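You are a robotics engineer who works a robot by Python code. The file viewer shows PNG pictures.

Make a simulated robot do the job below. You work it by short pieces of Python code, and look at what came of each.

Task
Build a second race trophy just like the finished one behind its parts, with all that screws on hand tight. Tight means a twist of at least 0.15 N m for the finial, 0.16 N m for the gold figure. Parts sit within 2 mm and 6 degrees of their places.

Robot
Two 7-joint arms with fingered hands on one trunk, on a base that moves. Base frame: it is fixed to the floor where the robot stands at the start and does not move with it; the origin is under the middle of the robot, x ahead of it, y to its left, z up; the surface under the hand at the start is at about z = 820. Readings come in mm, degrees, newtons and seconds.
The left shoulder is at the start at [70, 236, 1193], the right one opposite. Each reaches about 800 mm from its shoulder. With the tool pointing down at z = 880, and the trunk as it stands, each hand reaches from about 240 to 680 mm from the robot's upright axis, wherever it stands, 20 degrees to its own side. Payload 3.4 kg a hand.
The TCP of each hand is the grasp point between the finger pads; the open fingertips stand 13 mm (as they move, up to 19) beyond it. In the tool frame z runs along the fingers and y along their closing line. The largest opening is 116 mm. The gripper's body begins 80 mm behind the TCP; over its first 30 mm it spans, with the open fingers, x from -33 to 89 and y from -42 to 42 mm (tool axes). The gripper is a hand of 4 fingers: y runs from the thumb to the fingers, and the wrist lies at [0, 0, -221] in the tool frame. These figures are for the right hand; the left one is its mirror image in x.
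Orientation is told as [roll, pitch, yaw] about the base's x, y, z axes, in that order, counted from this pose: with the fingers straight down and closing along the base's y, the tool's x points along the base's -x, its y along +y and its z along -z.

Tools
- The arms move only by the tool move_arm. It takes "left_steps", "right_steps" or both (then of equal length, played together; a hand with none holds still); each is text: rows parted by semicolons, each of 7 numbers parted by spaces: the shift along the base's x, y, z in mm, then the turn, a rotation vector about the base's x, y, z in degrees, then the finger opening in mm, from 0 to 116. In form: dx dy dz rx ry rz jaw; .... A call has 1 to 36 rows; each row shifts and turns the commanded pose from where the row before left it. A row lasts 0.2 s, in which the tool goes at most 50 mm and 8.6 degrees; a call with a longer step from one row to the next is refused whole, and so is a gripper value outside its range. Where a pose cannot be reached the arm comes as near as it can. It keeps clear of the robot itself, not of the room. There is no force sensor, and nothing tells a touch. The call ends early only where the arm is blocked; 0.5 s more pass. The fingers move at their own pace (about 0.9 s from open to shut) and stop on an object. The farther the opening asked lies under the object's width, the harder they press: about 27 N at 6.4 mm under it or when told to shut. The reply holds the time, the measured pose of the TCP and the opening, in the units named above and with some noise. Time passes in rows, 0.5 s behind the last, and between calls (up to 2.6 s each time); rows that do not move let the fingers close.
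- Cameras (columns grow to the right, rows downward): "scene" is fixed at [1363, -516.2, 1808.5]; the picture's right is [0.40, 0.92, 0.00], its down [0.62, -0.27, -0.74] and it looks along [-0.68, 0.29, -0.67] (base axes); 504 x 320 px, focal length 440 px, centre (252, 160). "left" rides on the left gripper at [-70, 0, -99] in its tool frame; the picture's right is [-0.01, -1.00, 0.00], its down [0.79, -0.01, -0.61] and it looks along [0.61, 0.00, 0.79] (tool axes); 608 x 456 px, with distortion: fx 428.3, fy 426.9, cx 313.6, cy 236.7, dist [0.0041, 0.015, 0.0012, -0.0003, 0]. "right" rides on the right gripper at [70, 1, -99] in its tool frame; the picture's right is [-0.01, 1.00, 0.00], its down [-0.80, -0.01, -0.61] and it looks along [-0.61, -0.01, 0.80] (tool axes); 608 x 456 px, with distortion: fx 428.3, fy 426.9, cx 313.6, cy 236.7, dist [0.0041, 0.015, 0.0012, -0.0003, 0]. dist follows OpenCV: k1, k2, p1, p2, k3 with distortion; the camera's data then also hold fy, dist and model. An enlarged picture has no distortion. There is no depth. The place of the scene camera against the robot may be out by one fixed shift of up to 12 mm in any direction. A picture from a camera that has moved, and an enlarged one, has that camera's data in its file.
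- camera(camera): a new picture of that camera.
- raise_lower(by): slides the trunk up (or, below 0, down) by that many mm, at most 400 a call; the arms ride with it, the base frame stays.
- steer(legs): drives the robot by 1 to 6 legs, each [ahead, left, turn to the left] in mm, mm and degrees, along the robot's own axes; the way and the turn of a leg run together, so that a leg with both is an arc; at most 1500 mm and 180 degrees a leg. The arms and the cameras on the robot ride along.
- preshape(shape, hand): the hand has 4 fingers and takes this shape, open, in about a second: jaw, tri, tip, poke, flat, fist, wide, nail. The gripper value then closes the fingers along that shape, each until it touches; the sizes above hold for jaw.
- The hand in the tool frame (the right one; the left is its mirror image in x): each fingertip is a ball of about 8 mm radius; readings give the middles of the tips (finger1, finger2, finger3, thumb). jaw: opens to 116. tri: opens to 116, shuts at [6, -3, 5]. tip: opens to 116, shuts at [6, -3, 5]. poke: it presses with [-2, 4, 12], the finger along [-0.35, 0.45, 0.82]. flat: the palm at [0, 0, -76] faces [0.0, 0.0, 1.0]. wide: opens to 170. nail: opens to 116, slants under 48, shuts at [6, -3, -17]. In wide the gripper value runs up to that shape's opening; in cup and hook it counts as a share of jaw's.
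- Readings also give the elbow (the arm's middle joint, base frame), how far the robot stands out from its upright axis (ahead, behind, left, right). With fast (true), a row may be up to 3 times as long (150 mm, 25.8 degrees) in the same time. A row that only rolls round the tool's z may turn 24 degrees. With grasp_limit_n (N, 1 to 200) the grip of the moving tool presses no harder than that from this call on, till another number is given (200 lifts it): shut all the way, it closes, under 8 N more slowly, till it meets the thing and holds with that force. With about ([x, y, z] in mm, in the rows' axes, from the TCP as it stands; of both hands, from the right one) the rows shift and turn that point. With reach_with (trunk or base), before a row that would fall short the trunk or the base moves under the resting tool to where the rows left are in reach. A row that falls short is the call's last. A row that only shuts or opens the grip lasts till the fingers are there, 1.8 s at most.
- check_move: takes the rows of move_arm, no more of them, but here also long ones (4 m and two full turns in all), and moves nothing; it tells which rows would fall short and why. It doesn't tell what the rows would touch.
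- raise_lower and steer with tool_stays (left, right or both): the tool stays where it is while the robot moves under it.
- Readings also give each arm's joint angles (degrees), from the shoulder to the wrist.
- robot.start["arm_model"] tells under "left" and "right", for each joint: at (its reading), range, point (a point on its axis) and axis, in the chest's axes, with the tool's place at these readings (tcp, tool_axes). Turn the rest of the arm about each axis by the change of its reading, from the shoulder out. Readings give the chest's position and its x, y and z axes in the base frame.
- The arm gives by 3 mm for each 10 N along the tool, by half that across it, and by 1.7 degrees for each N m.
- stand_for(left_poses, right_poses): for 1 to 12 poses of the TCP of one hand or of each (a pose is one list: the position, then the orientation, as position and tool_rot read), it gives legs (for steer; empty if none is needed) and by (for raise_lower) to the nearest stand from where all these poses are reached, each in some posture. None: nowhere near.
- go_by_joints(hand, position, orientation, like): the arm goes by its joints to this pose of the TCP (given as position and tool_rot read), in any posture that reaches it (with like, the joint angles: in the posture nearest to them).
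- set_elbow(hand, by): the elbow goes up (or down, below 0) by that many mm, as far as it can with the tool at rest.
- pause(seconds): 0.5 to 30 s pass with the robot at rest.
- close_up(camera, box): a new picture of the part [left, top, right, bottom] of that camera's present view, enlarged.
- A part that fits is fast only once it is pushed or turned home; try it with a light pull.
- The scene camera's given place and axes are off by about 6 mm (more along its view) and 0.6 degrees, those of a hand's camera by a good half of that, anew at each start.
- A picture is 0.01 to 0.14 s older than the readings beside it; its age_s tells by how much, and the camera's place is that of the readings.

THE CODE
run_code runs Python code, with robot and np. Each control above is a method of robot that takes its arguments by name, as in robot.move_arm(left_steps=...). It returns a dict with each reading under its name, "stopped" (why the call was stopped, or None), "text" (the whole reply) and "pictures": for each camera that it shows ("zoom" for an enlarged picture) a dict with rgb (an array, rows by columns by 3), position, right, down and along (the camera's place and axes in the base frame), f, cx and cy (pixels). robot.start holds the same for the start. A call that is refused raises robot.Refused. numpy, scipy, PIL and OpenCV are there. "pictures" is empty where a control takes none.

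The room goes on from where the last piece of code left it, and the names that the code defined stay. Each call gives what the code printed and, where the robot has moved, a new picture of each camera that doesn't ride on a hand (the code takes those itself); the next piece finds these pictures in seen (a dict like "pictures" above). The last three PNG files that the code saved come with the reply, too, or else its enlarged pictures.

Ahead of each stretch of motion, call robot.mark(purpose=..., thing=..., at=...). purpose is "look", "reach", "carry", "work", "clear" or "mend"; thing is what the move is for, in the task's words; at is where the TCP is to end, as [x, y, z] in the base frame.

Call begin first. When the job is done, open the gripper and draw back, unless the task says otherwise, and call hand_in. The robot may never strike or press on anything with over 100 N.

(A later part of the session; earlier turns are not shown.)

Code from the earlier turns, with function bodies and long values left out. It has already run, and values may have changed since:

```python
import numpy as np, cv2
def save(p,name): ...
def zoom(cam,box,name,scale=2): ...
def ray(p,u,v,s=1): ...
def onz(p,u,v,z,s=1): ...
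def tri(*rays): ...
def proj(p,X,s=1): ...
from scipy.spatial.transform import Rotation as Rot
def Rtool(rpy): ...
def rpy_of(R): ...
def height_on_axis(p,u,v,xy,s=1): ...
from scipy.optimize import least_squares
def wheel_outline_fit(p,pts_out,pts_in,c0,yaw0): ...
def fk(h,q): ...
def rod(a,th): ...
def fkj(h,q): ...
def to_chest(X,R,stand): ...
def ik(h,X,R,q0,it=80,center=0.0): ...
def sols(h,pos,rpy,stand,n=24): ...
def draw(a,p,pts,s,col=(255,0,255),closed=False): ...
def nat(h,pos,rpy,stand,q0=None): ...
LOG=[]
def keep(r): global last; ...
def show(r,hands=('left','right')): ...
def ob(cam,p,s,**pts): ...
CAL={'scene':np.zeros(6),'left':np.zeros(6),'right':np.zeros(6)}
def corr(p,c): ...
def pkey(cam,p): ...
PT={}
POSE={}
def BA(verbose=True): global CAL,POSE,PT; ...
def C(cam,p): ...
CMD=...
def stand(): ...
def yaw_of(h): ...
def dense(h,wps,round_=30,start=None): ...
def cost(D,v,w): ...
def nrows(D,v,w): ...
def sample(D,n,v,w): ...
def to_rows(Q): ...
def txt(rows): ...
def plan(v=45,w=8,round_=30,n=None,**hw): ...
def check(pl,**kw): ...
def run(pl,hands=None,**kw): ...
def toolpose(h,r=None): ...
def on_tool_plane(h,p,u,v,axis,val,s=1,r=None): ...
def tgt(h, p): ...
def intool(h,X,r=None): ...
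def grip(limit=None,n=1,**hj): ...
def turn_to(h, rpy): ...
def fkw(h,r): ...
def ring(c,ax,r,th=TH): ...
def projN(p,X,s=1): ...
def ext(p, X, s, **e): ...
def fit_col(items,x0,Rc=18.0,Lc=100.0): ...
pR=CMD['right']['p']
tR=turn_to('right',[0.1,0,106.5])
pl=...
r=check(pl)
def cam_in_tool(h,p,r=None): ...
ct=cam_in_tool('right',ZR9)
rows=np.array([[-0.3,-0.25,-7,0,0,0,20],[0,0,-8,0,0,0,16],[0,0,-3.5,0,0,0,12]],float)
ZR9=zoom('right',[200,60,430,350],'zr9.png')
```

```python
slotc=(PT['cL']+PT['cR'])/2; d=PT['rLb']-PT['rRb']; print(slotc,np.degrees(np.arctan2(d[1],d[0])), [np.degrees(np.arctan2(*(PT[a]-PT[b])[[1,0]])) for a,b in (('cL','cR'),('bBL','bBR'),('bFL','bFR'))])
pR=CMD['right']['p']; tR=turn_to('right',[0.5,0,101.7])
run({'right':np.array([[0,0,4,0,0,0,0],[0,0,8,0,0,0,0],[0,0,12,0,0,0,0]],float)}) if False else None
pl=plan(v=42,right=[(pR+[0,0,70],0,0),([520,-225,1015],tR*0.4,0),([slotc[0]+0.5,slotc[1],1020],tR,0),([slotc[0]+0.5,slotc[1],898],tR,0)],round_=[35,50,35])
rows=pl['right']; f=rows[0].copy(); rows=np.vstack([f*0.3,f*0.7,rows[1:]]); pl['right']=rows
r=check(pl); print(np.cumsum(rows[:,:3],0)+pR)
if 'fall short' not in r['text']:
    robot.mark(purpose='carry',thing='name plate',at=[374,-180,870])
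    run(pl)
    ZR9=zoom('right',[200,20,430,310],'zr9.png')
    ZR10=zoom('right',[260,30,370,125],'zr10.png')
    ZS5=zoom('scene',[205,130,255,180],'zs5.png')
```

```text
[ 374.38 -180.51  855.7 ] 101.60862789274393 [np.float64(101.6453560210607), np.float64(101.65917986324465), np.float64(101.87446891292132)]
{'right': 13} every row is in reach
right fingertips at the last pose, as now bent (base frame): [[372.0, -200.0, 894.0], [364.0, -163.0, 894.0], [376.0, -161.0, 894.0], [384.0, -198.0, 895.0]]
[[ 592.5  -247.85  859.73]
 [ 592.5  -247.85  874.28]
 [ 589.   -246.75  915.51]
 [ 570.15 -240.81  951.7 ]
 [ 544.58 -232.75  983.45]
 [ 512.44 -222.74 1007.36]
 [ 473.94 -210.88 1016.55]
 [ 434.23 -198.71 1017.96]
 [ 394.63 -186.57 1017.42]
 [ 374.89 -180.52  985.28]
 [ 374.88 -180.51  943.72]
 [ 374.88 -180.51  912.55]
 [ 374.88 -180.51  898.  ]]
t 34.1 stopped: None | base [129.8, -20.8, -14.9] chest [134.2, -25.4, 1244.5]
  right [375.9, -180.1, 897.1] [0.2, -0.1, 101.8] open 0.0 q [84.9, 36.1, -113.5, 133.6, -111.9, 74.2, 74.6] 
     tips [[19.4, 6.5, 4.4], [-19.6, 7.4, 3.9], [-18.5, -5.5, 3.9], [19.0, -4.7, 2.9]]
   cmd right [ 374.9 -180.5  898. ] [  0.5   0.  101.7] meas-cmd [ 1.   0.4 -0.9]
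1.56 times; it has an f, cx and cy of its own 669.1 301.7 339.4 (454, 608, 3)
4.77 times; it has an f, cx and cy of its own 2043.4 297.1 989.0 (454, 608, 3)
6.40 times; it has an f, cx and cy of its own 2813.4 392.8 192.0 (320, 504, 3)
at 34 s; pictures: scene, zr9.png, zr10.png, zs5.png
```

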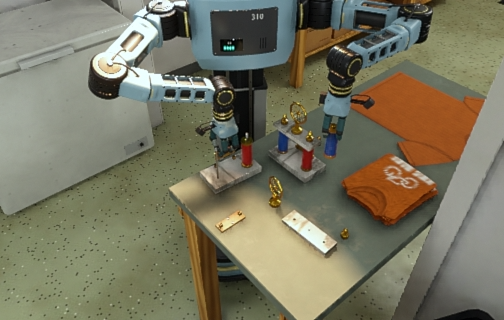

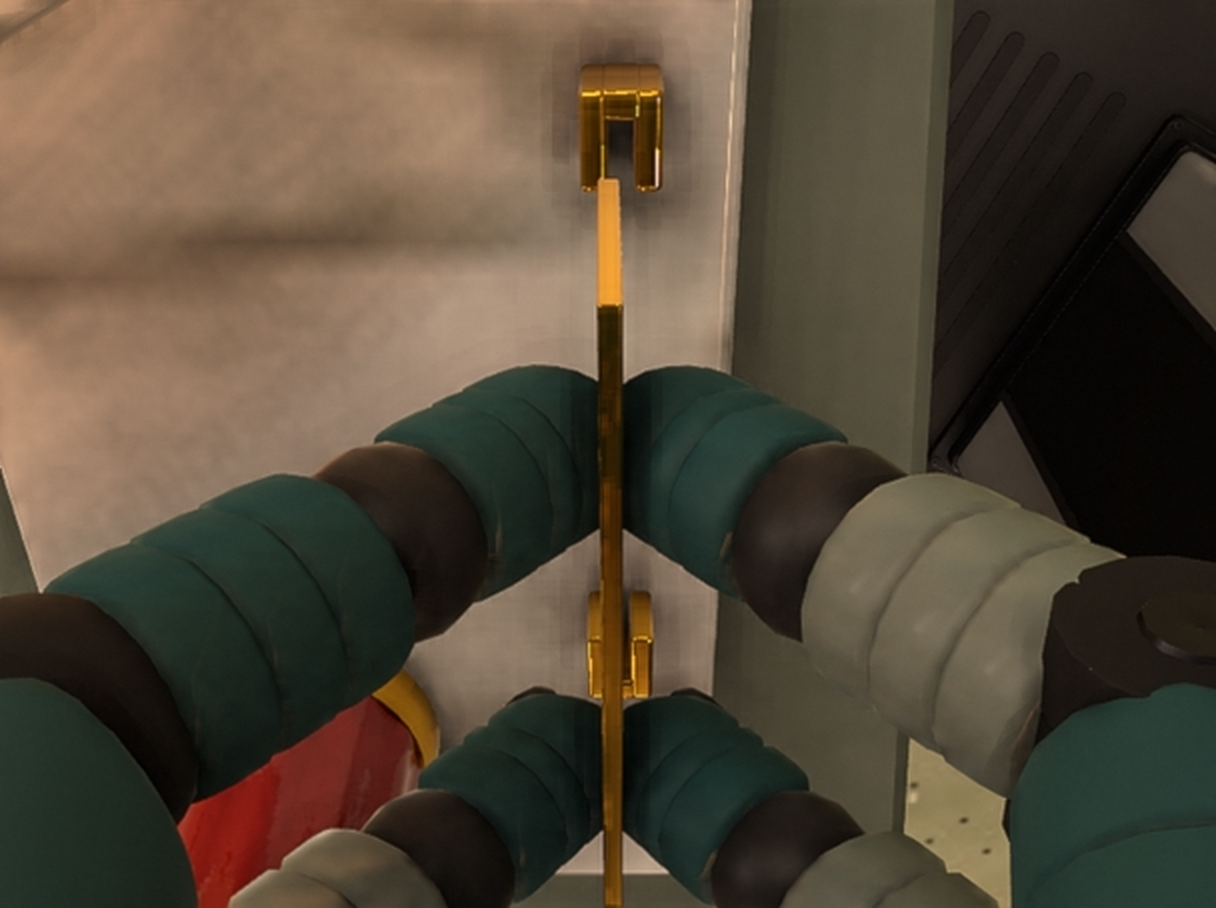

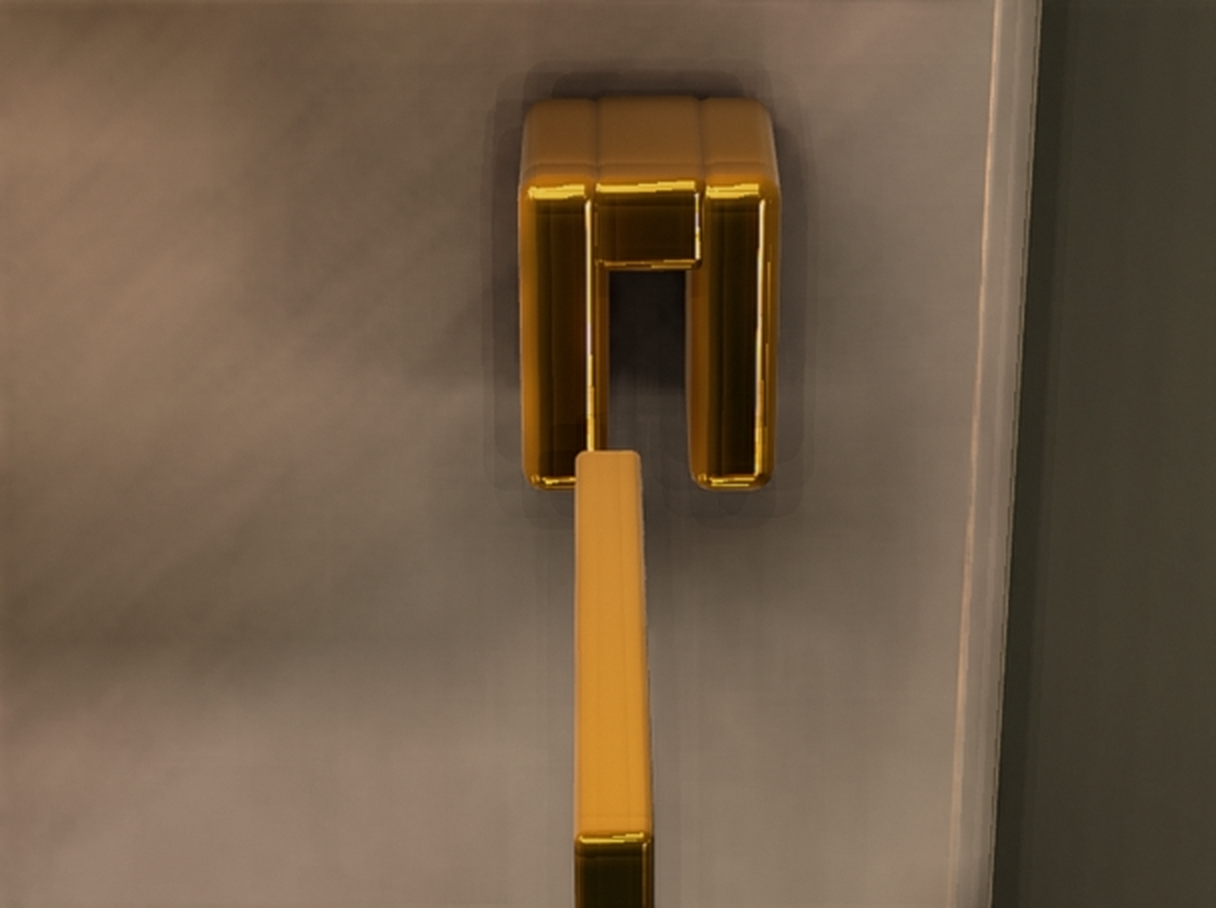

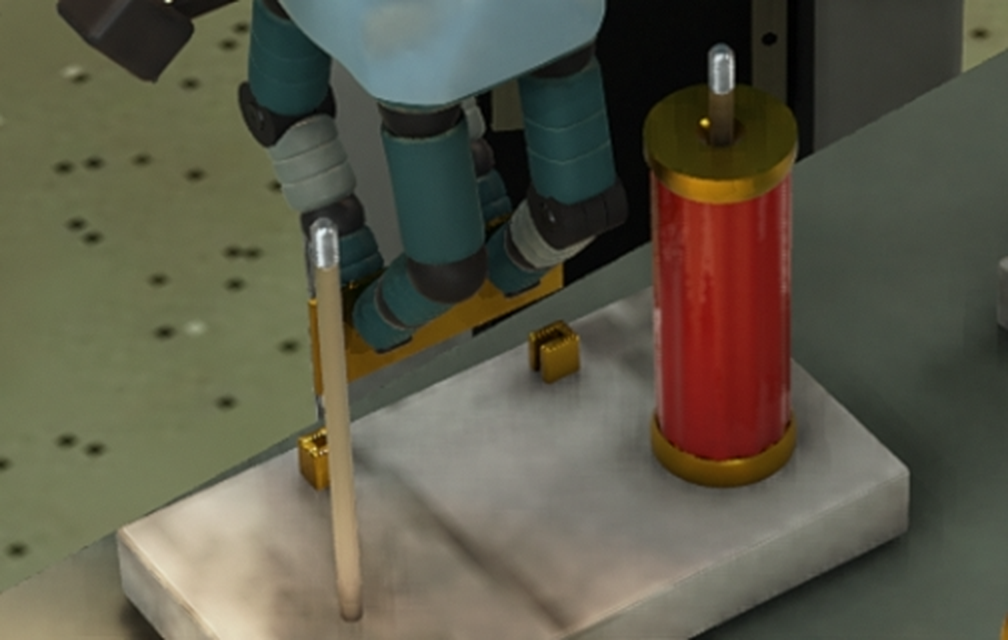

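```python
ZR11=zoom('right',[255,195,375,335],'zr11.png')
```

```text
3.24 times; it has an f, cx and cy of its own 1386.4 299.4 135.3 (454, 608, 3)
at 34 s; pictures: zr11.png
```

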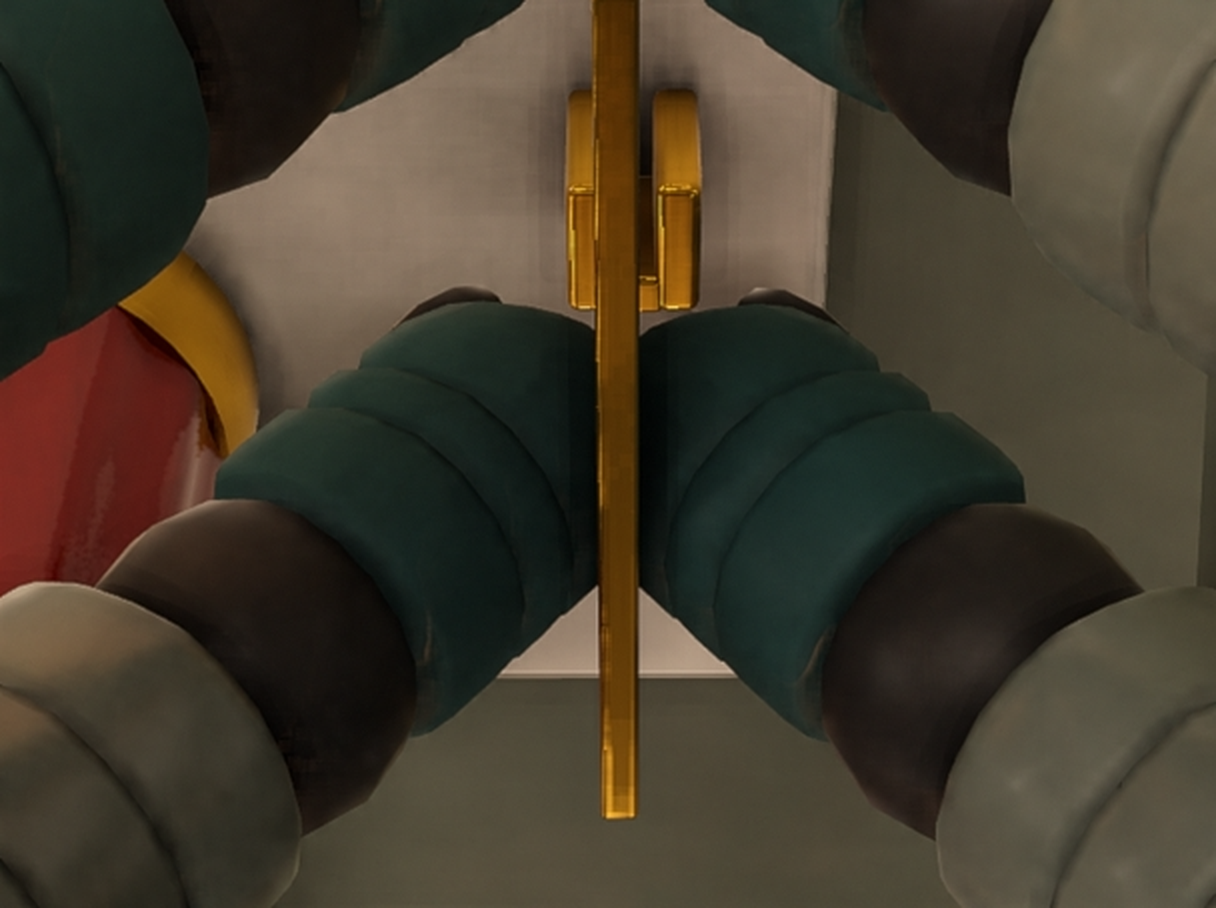

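```python
c10=corr(ZR10,CAL['right']); c11=corr(ZR11,CAL['right'])
def fit_plate(c10,c11,nt,nb,ft,L=71.5,H=None):
    def res(x):
        Rm=Rot.from_euler('ZYX',[x[3],x[4],x[5]],degrees=True).as_matrix(); c=x[:3]; h=H or x[6]
        P=lambda a,z: c+Rm@[a,0,z]
        return np.r_[proj(c10,P(-L/2,h),2)-nt,proj(c10,P(-L/2,0),2)-nb,proj(c11,P(L/2,h),2)-ft,(x[6]-30)*3,x[4]*3]
    r=least_squares(res,[375,-180,870,101.7,0,0,30]); print('plate bottom centre, yaw, pitch, roll, H',r.x.round(2),r.fun.round(1)); return r.x
x=fit_plate(c10,c11,(615,836),(608,451),(619,818))
print(fit_plate(c10,c11,(615,836),(608,451),(619,818),L=72))
for z in (855,856,857):
    a=onz(c10,648,267,z,2); b=onz(c11,633.5,279,z,2); d=b-a; print(z,(a+b)/2,np.linalg.norm(d),np.degrees(np.arctan2(d[1],d[0])), 'outer',np.linalg.norm(onz(c10,649,178,z,2)-onz(c11,633.5,311,z,2)))
print('clip w',np.linalg.norm(onz(c10,519,300,856,2)-onz(c10,779,300,856,2)),np.linalg.norm(onz(c11,567,230,856,2)-onz(c11,701,230,856,2)), 'foot',onz(c10,648,97,843.8,2),onz(c10,649,178,856,2),onz(c11,633.5,90,843.8,2),onz(c11,634,188,856,2))
print(proj(C('scene',ZS5),x[:3]+35.75*np.array([np.cos(np.radians(x[3])),np.sin(np.radians(x[3])),0]),2),proj(C('scene',ZS5),PT['cL'],2))
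```

```text
plate bottom centre, yaw, pitch, roll, H [ 373.94 -178.49  872.99  101.87    0.2    -0.24   30.09] [-0.  -0.1  0.   0.1 -0.   0.   0.3  0.6]
plate bottom centre, yaw, pitch, roll, H [ 373.85 -178.08  872.38  101.87    0.28   -0.24   30.12] [-0.  -0.1  0.   0.1 -0.   0.   0.4  0.8]
[ 373.85 -178.08  872.38  101.87    0.28   -0.24   30.12]
855 [ 372.51 -178.24  855.  ] 73.72717357851016 101.80313786868257 outer 79.26226184381537
856 [ 372.63 -178.75  856.  ] 73.21940630012568 101.80313786868258 outer 78.7163737943817
857 [ 372.74 -179.25  857.  ] 72.71163902174122 101.8031378686826 outer 78.17048574494802
clip w 8.790561659695252 8.679770030809191 foot [ 380.53 -217.12  843.8 ] [ 380.66 -217.35  856.  ] [ 366.42 -149.53  843.8 ] [ 366.62 -150.12  856.  ]
[562.73 278.8 ] [551.68 336.63]
at 34 s; pictures: none, as the robot has not moved
```

```python
run({'right':np.array([[-0.8,-0.17,-8,0,0,0,0],[-0.5,-0.1,-6,0,0,0,0]],float)})
ZR10=zoom('right',[260,30,370,125],'zr10.png'); ZR11=zoom('right',[255,195,375,335],'zr11.png')
```

```text
t 35.2 stopped: None | base [129.8, -20.8, -14.9] chest [134.0, -25.4, 1244.5]
  right [371.7, -180.4, 882.7] [0.2, -0.2, 101.8] open 0.0 q [83.1, 35.8, -115.0, 132.6, -114.5, 73.2, 74.9] 
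     tips [[19.4, 6.5, 4.4], [-19.6, 7.4, 3.9], [-18.5, -5.5, 3.9], [19.0, -4.7, 2.9]]
   cmd right [ 373.6 -180.8  884. ] [  0.5   0.  101.7] meas-cmd [-1.9  0.4 -1.3]
4.77 times; it has an f, cx and cy of its own 2043.4 297.1 989.0 (454, 608, 3)
3.24 times; it has an f, cx and cy of its own 1386.4 299.4 135.3 (454, 608, 3)
at 35 s; pictures: scene, zr10.png, zr11.png
```

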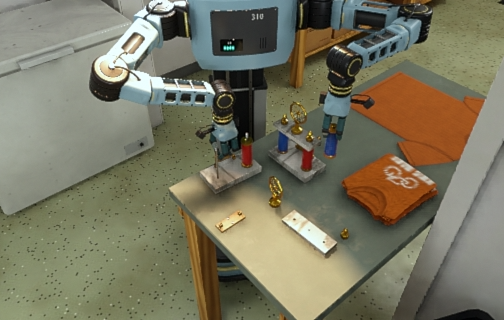

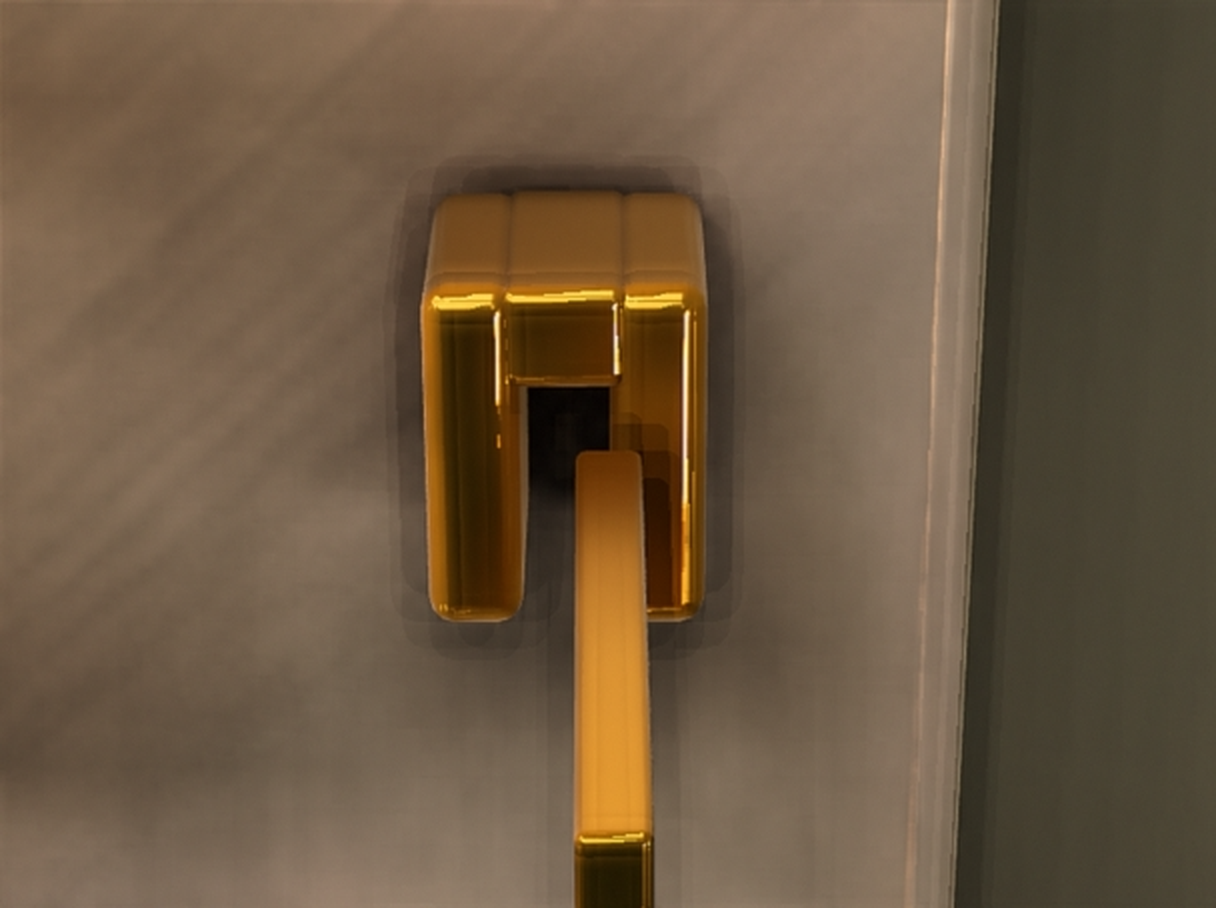

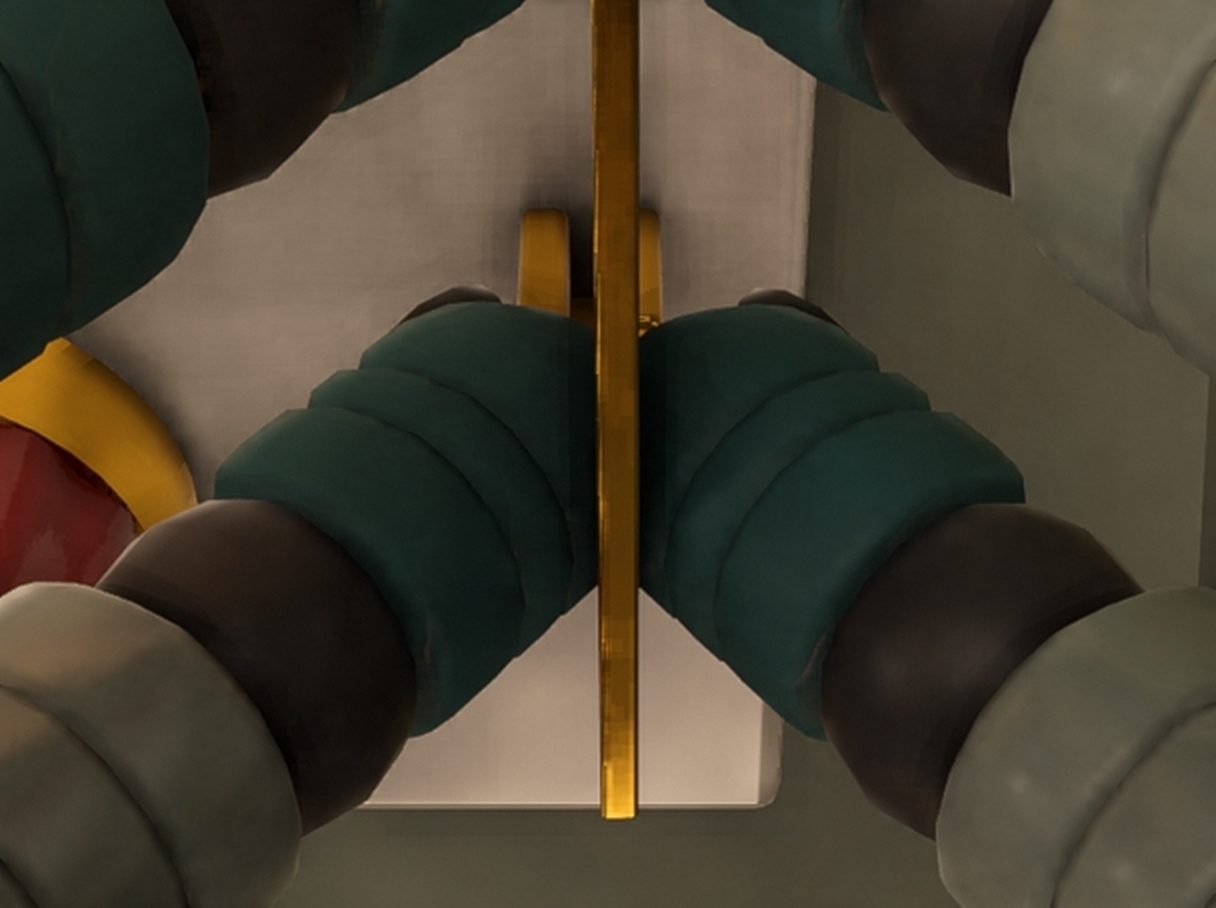

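```python
c10=corr(ZR10,CAL['right']); c11=corr(ZR11,CAL['right'])
x=fit_plate(c10,c11,(615,836),(608,451),(619,818))
Ub=np.array([np.cos(np.radians(11.7)),np.sin(np.radians(11.7)),0]); Wb=np.array([-Ub[1],Ub[0],0])
def slot_err(x,c10,c11,near,farfoot,wpx):
    # depth of near clip from its apparent width (8.79 mm), far clip by its foot
    for z in np.arange(850,862,0.05):
        w=np.linalg.norm(onz(c10,wpx[0],wpx[2],z,2)-onz(c10,wpx[1],wpx[2],z,2))
        if w<8.79: break
    print('z by width',z)
    for z in (z,x[2]-3.0):
        a=onz(c10,*near,z,2); b=onz(c11,*farfoot,z-12.2,2); d=b-a; yaw=np.degrees(np.arctan2(d[1],d[0])); c=a+d/np.linalg.norm(d[:2])*36.6
        e=c-x[:3]; print('z',round(z,2),'gap',round(x[2]-z,2),'slot-plate u,w',(e@Ub).round(2),(e@Wb).round(2),'yaw',round(yaw-x[3],2),'near to far foot',np.linalg.norm(d[:2]).round(2))
slot_err(x,c10,c11,(566,385),(590,209),(422,707,420))
print(np.linalg.norm((onz(c10,566,385,854.5,2))[:2]-0))
for r in LOG[-10:]:
    xx,R=fkw('right',r); print(r['clock'],r['right_position'],xx.round(1),fkj('right',np.array(r['right_joint angles']))[0].round(1))
```

```text
plate bottom centre, yaw, pitch, roll, H [ 371.07 -179.35  856.33  101.79    0.23   -0.2    30.1 ] [-0.  -0.1  0.   0.1 -0.   0.   0.3  0.7]
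z by width 854.2999999999961
z 854.3 gap 2.03 slot-plate u,w 1.39 -0.48 yaw -0.17 near to far foot 65.97
z 853.33 gap 3.0 slot-plate u,w 1.39 -0.2 yaw -0.17 near to far foot 66.4
436.74642876001616
17.9 [409.6, -118.2, 1081.1] [ 406.7 -116.9 1081.1] [ 287.3  -18.4 -162.7]
19.4 [405.4, -119.4, 1057.5] [ 403.2 -117.2 1057.8] [ 284.1  -19.5 -185.9]
21.6 [406.4, -117.3, 966.0] [ 404.  -116.9  965.6] [ 285.1  -18.9 -278.1]
23.7 [407.4, -118.4, 924.5] [ 404.5 -117.5  925.4] [ 285.8  -19.3 -318.4]
25.5 [407.5, -118.4, 924.3] [ 404.9 -117.5  925.3] [ 286.2  -19.2 -318.4]
28.4 [590.6, -246.4, 873.3] [ 588.4 -246.5  874.1] [ 497.1  -96.2 -364.9]
29.6 [589.8, -248.9, 855.0] [ 589.1 -246.9  855.2] [ 497.9  -96.4 -383.8]
30.9 [590.0, -249.0, 854.9] [ 589.3 -246.9  855.1] [ 497.9  -96.4 -383.8]
34.1 [375.9, -180.1, 897.1] [ 372.6 -179.4  897.9] [ 271.  -87. -346.]
35.2 [371.7, -180.4, 882.7] [ 369.5 -180.2  883.5] [ 268.3  -88.4 -360.4]
at 35 s; pictures: none, as the robot has not moved
```

```python
d=1.35*Ub-0.3*Wb
run({'right':np.array([[d[0],d[1],-0.5,0,0,-0.1,0]],float)})
ZR10=zoom('right',[260,30,370,125],'zr10.png'); ZR11=zoom('right',[255,195,375,335],'zr11.png')
print(fkw('right',last)[0])
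```

```text
t 36.0 stopped: None | base [129.8, -20.8, -14.9] chest [134.1, -25.4, 1244.5]
  right [374.5, -182.2, 883.2] [0.2, -0.2, 101.8] open 0.0 q [83.2, 35.9, -114.9, 132.3, -114.4, 73.0, 74.5] 
     tips [[18.9, 5.8, 3.9], [-19.6, 7.4, 3.9], [-18.5, -5.5, 3.9], [19.1, -4.8, 3.3]]
   cmd right [ 375.  -180.8  883.5] [  0.5   0.  101.6] meas-cmd [-0.5 -1.4 -0.3]
4.77 times; it has an f, cx and cy of its own 2043.4 297.1 989.0 (454, 608, 3)
3.24 times; it has an f, cx and cy of its own 1386.4 299.4 135.3 (454, 608, 3)
[ 372.19 -180.53  883.65]
at 36 s; pictures: scene, zr10.png, zr11.png
```

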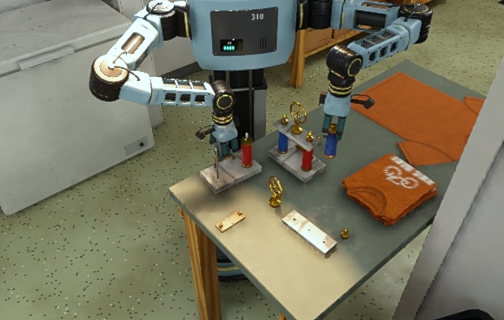

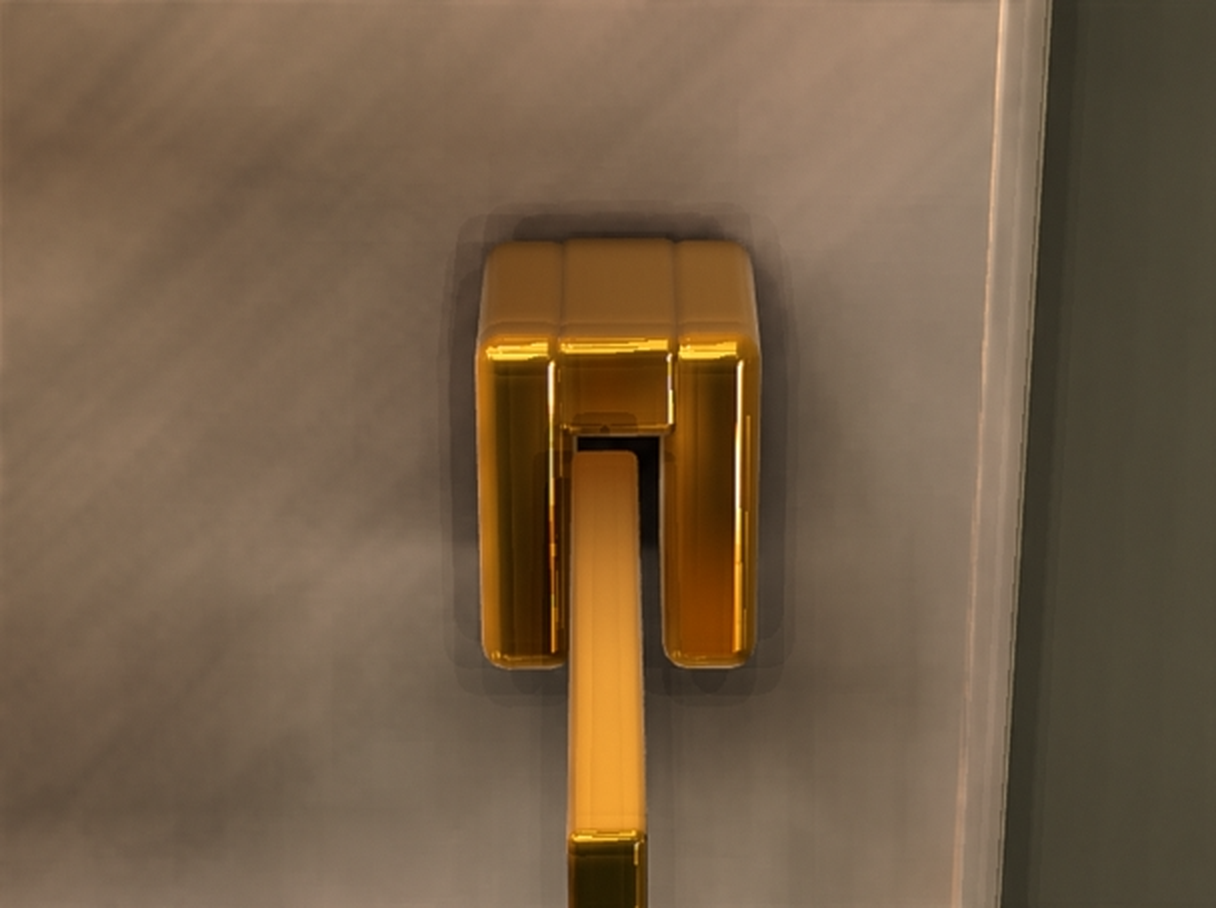

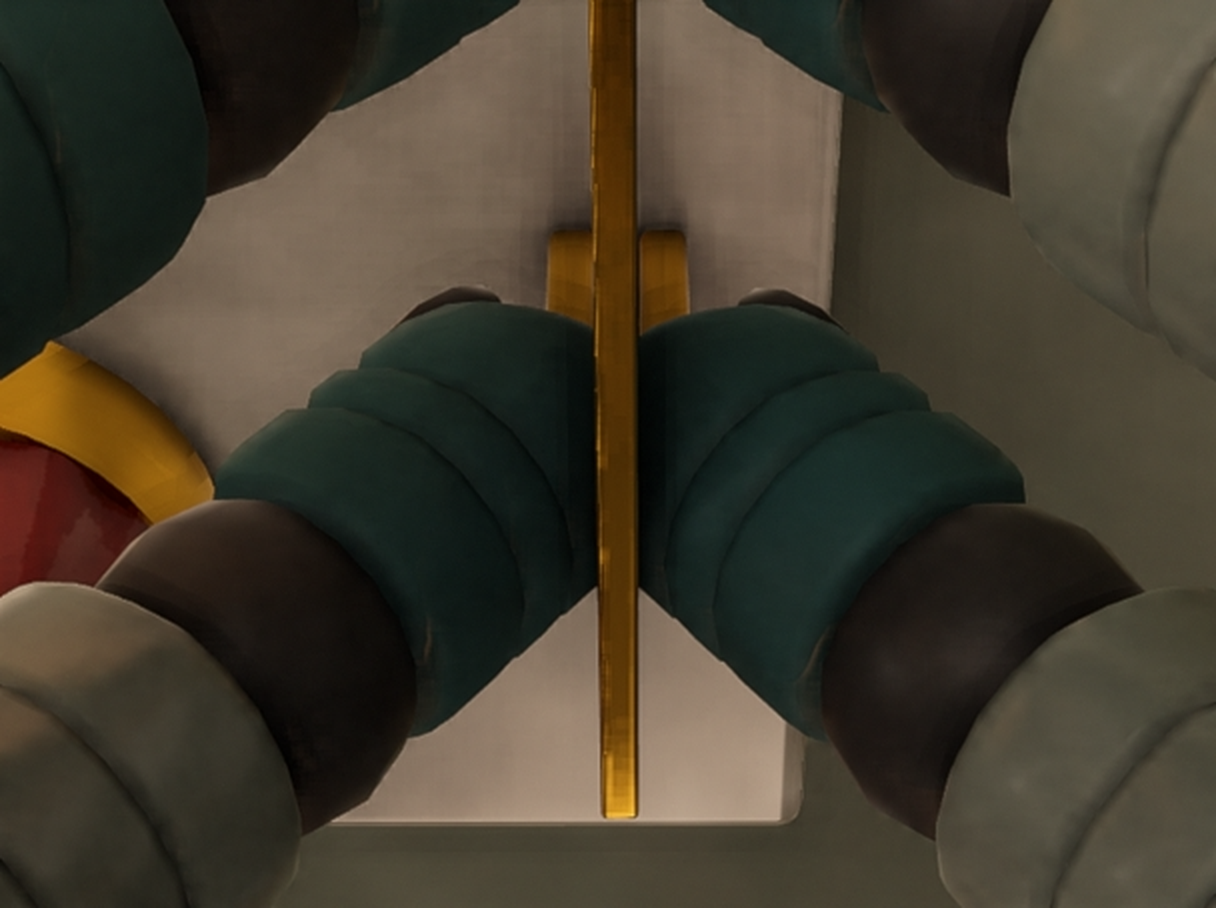

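```python
c10=corr(ZR10,CAL['right']); c11=corr(ZR11,CAL['right'])
x=fit_plate(c10,c11,(608,833),(604.5,451),(619.5,817))
slot_err(x,c10,c11,(619,434),(618,230),(476,761,470))
```

```text
plate bottom centre, yaw, pitch, roll, H [ 373.68 -180.7   858.16  101.96    0.14   -0.1    30.06] [-0.  -0.1  0.   0.1  0.   0.   0.2  0.4]
z by width 857.1499999999935
z 857.15 gap 1.01 slot-plate u,w -0.32 0.67 yaw -0.21 near to far foot 65.74
z 855.16 gap 3.0 slot-plate u,w -0.33 1.27 yaw -0.21 near to far foot 66.62
at 36 s; pictures: none, as the robot has not moved
```

```python
d=-0.25*Ub+0.8*Wb
run({'right':np.array([[d[0],d[1],-1.2,0,0,-0.1,0]],float)})
ZR10=zoom('right',[260,30,370,125],'zr10.png'); ZR11=zoom('right',[255,195,375,335],'zr11.png')
print(fkw('right',last)[0])
```

```text
t 36.9 stopped: None | base [129.8, -20.8, -14.9] chest [134.1, -25.4, 1244.5]
  right [372.5, -180.4, 882.6] [0.2, -0.2, 101.3] open 0.0 q [82.9, 35.6, -114.9, 132.2, -114.5, 73.2, 75.3] 
     tips [[18.9, 5.8, 3.9], [-19.6, 7.4, 3.9], [-18.5, -5.5, 3.9], [19.1, -4.8, 3.3]]
   cmd right [ 374.6 -180.1  882.3] [  0.5   0.  101.5] meas-cmd [-2.1 -0.3  0.3]
4.77 times; it has an f, cx and cy of its own 2043.4 297.1 989.0 (454, 608, 3)
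3.24 times; it has an f, cx and cy of its own 1386.4 299.4 135.3 (454, 608, 3)
[ 370.83 -179.74  882.52]
at 37 s; pictures: scene, zr10.png, zr11.png
```

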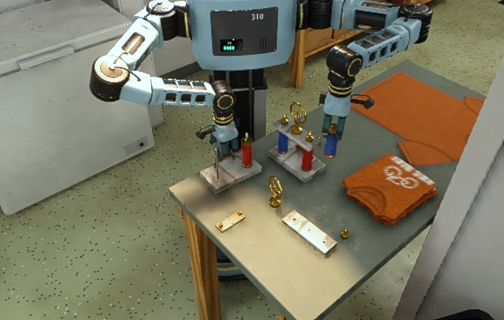

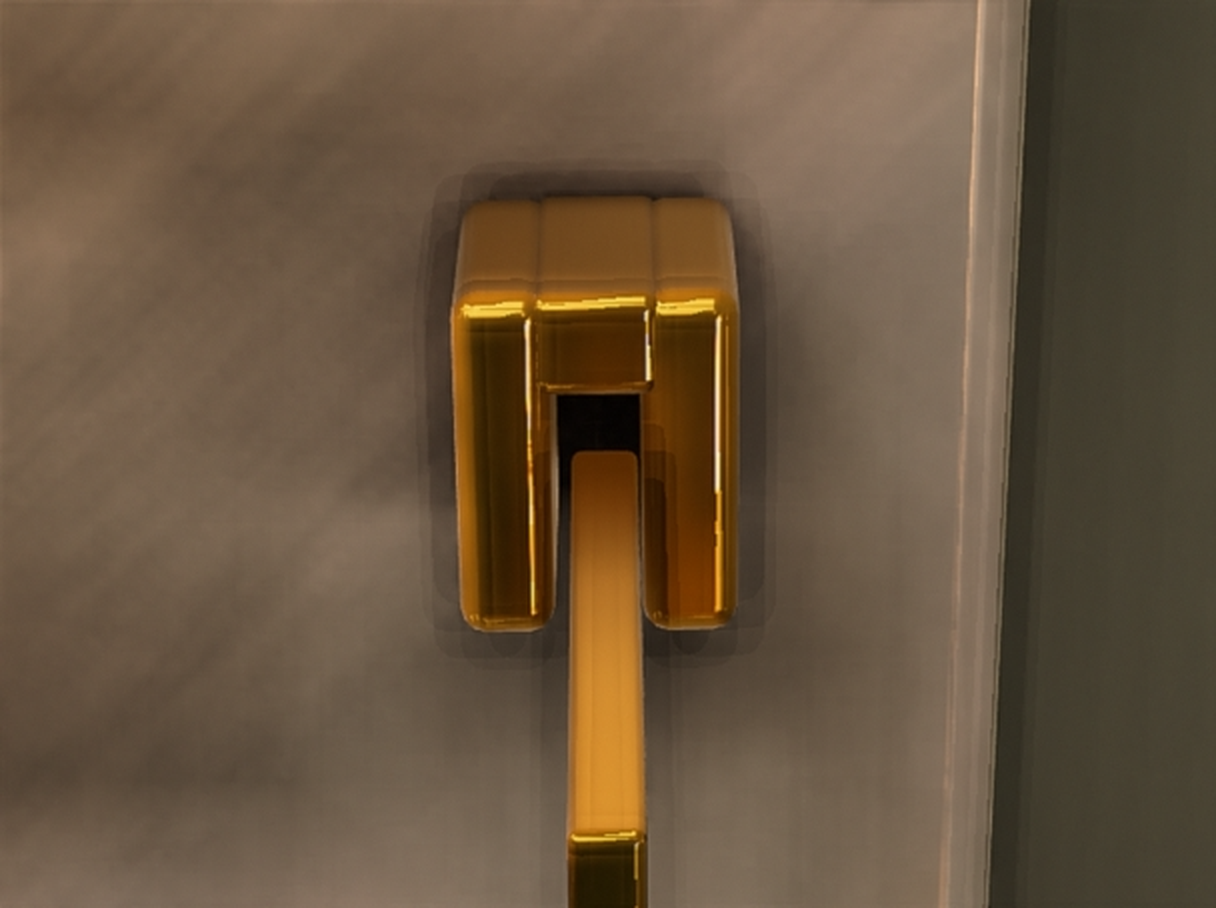

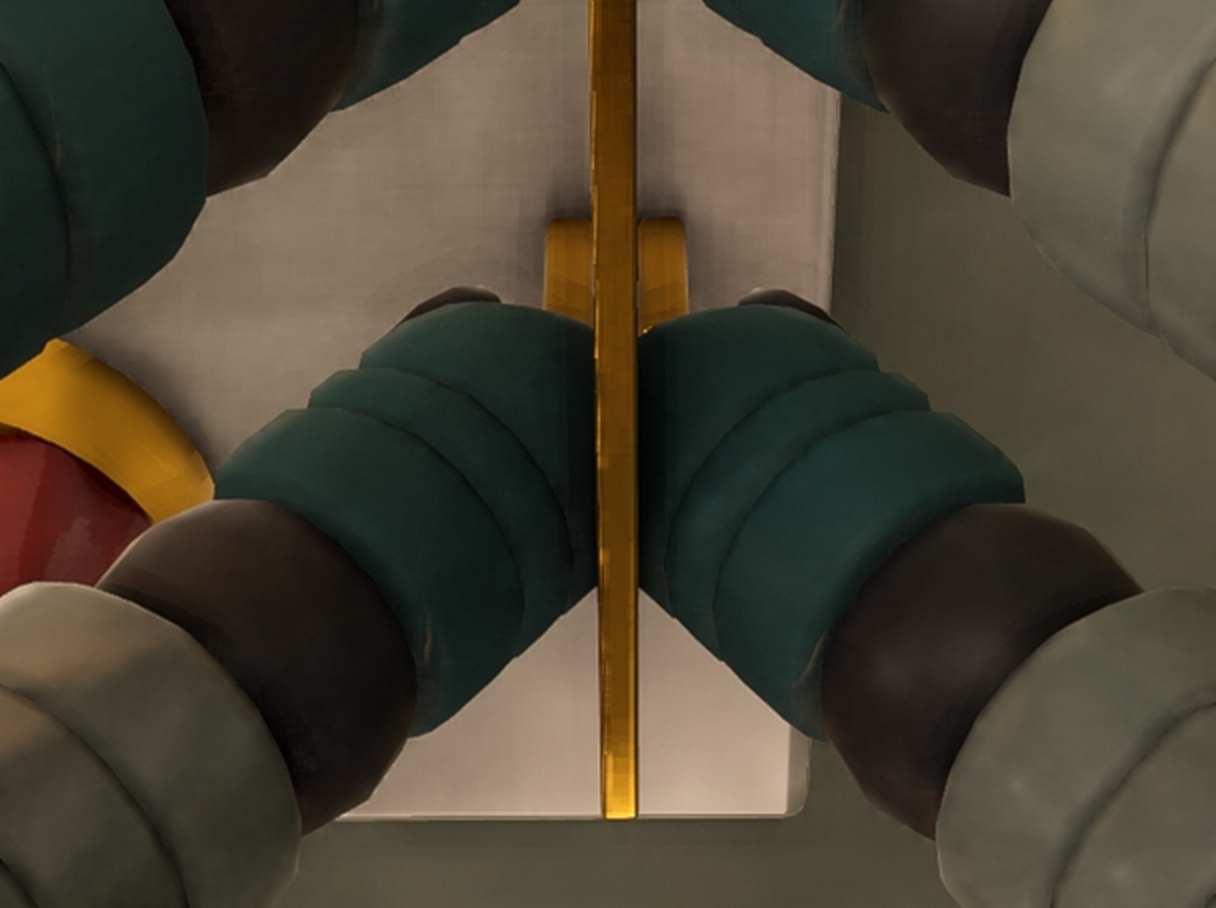

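```python
c10=corr(ZR10,CAL['right']); c11=corr(ZR11,CAL['right'])
x=fit_plate(c10,c11,(608,833),(604.5,451),(619.5,818))
slot_err(x,c10,c11,(597,393),(616,219),(451,739,420))
```

```text
plate bottom centre, yaw, pitch, roll, H [ 372.35 -180.24  856.91  101.38    0.15   -0.08   30.06] [-0.  -0.1  0.   0.1  0.   0.   0.2  0.4]
z by width 856.2499999999943
z 856.25 gap 0.66 slot-plate u,w 0.04 -0.65 yaw 0.27 near to far foot 65.89
z 853.91 gap 3.0 slot-plate u,w 0.05 0.03 yaw 0.27 near to far foot 66.94
at 37 s; pictures: none, as the robot has not moved
```

```python
d=-0.3*Wb
robot.mark(purpose='carry',thing='name plate',at=[374,-180,869])
run({'right':np.array([[d[0],d[1],-1.5,0,0,0,0],[0,0,-2,0,0,0,0],[0,0,-2.5,0,0,0,0]],float)})
ZR10=zoom('right',[260,30,370,125],'zr10.png'); ZR11=zoom('right',[255,195,375,335],'zr11.png'); ZS5=zoom('scene',[205,140,255,185],'zs5.png')
print(fkw('right',last)[0])
```

```text
t 38.1 stopped: None | base [129.8, -20.8, -14.9] chest [133.9, -25.5, 1244.5]
  right [373.6, -180.1, 876.8] [0.3, -0.2, 101.3] open 0.0 q [82.2, 35.4, -115.3, 131.4, -115.2, 72.7, 74.9] 
     tips [[18.9, 5.8, 3.9], [-19.6, 7.4, 3.9], [-18.5, -5.5, 3.9], [19.1, -4.8, 3.3]]
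   cmd right [ 374.6 -180.4  876.3] [  0.5   0.  101.5] meas-cmd [-1.   0.3  0.5]
4.77 times; it has an f, cx and cy of its own 2043.4 297.1 989.0 (454, 608, 3)
3.24 times; it has an f, cx and cy of its own 1386.4 299.4 135.3 (454, 608, 3)
7.11 times; it has an f, cx and cy of its own 3126.0 408.4 142.2 (320, 504, 3)
[ 371.32 -179.84  876.87]
at 38 s; pictures: scene, zr10.png, zr11.png, zs5.png
```

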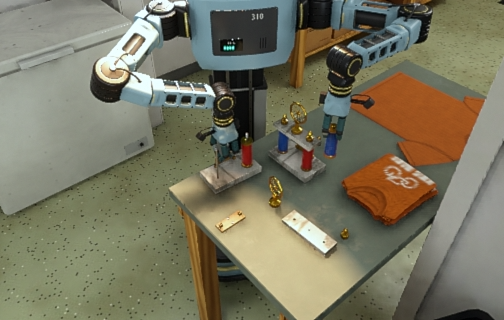

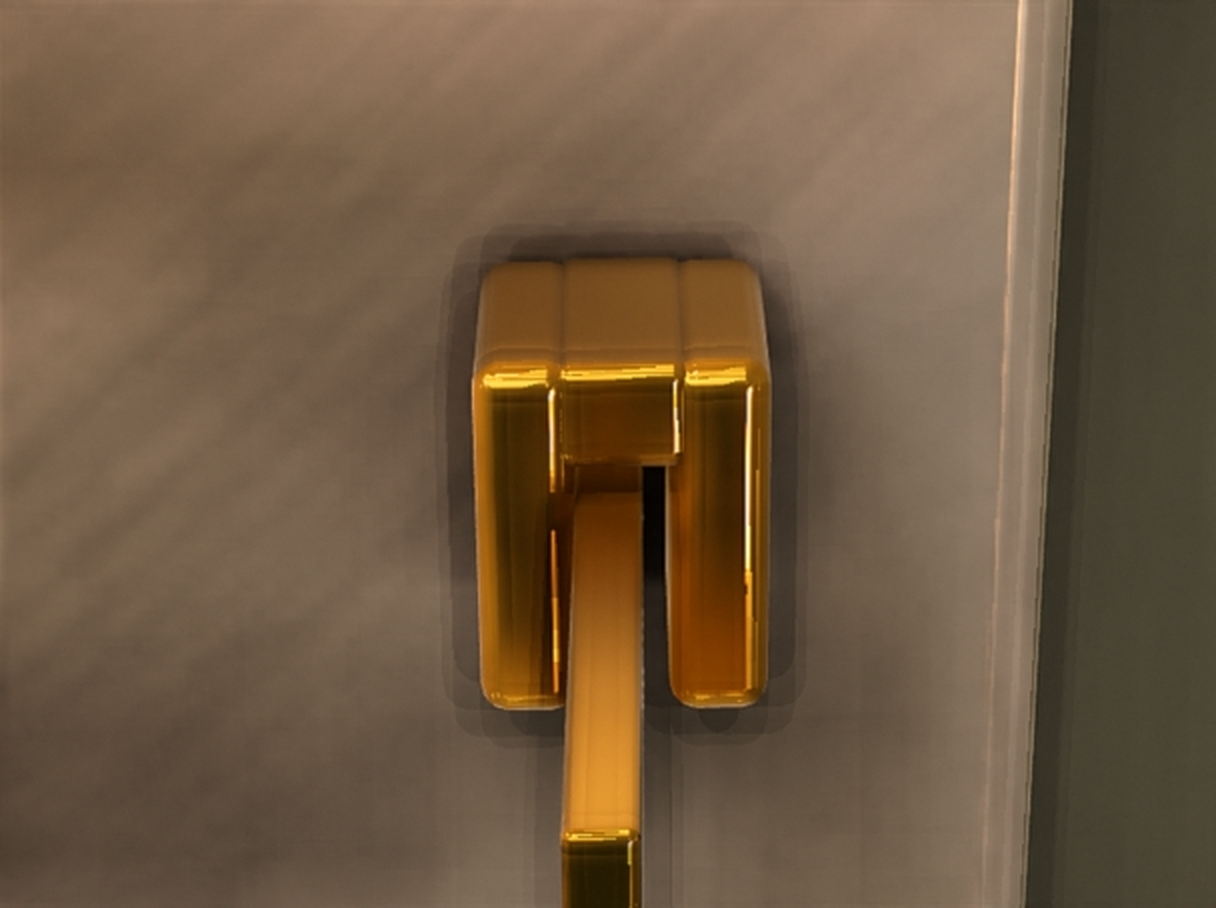

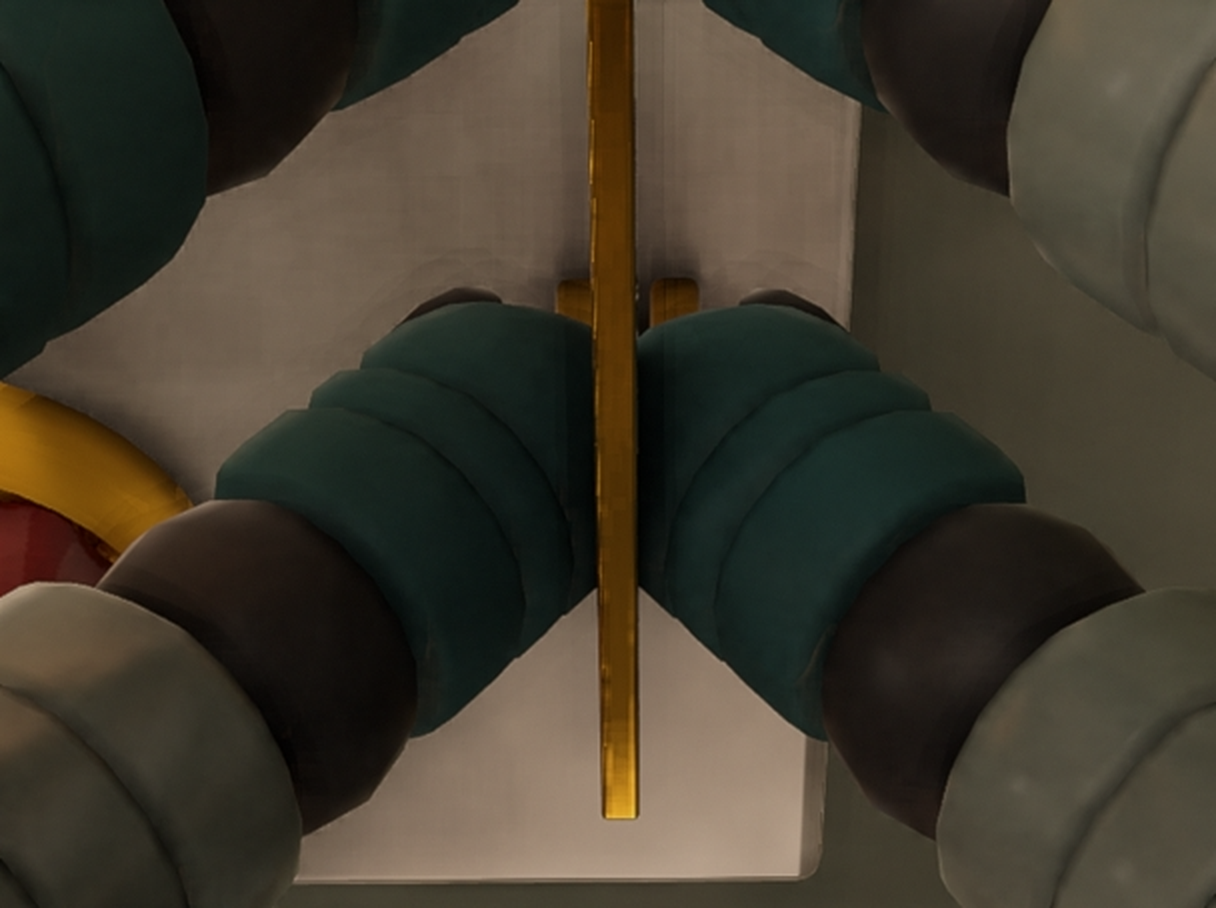

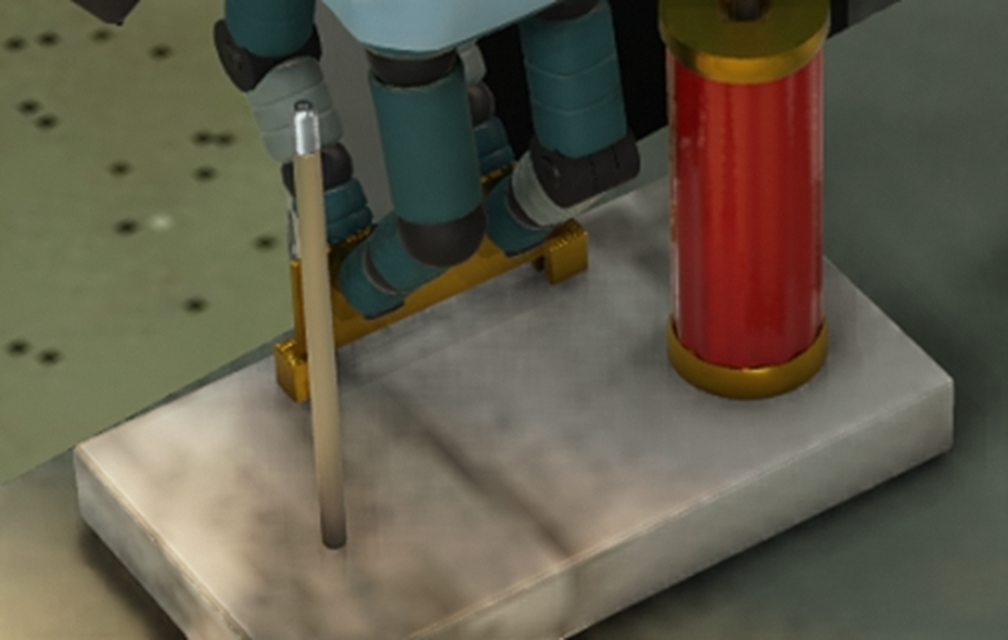

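```python
d=-0.3*Ub
run({'right':np.array([[d[0],d[1],-2.5,0,0,0,0],[0,0,-3,0,0,0,0],[0,0,-2.5,0,0,0,0],[0,0,-1.8,0,0,0,0]],float)})
ZR10=zoom('right',[260,30,370,125],'zr10.png'); ZR11=zoom('right',[255,195,375,335],'zr11.png'); ZS5=zoom('scene',[205,140,255,185],'zs5.png')
print(fkw('right',last)[0])
```

```text
t 39.6 stopped: None | base [129.8, -20.8, -14.9] chest [134.6, -25.0, 1245.4]
  right [373.4, -179.8, 868.7] [0.2, -0.2, 101.3] open 0.0 q [81.2, 35.2, -116.0, 130.4, -116.5, 71.9, 74.8] 
     tips [[18.9, 5.8, 3.9], [-19.6, 7.4, 3.9], [-18.5, -5.5, 3.9], [19.1, -4.8, 3.3]]
   cmd right [ 374.3 -180.4  866.5] [  0.5   0.  101.5] meas-cmd [-0.9  0.6  2.2]
4.77 times; it has an f, cx and cy of its own 2043.4 297.1 989.0 (454, 608, 3)
3.24 times; it has an f, cx and cy of its own 1386.4 299.4 135.3 (454, 608, 3)
7.11 times; it has an f, cx and cy of its own 3126.0 408.4 142.2 (320, 504, 3)
[ 372.64 -179.8   869.52]
at 40 s; pictures: scene, zr10.png, zr11.png, zs5.png
```

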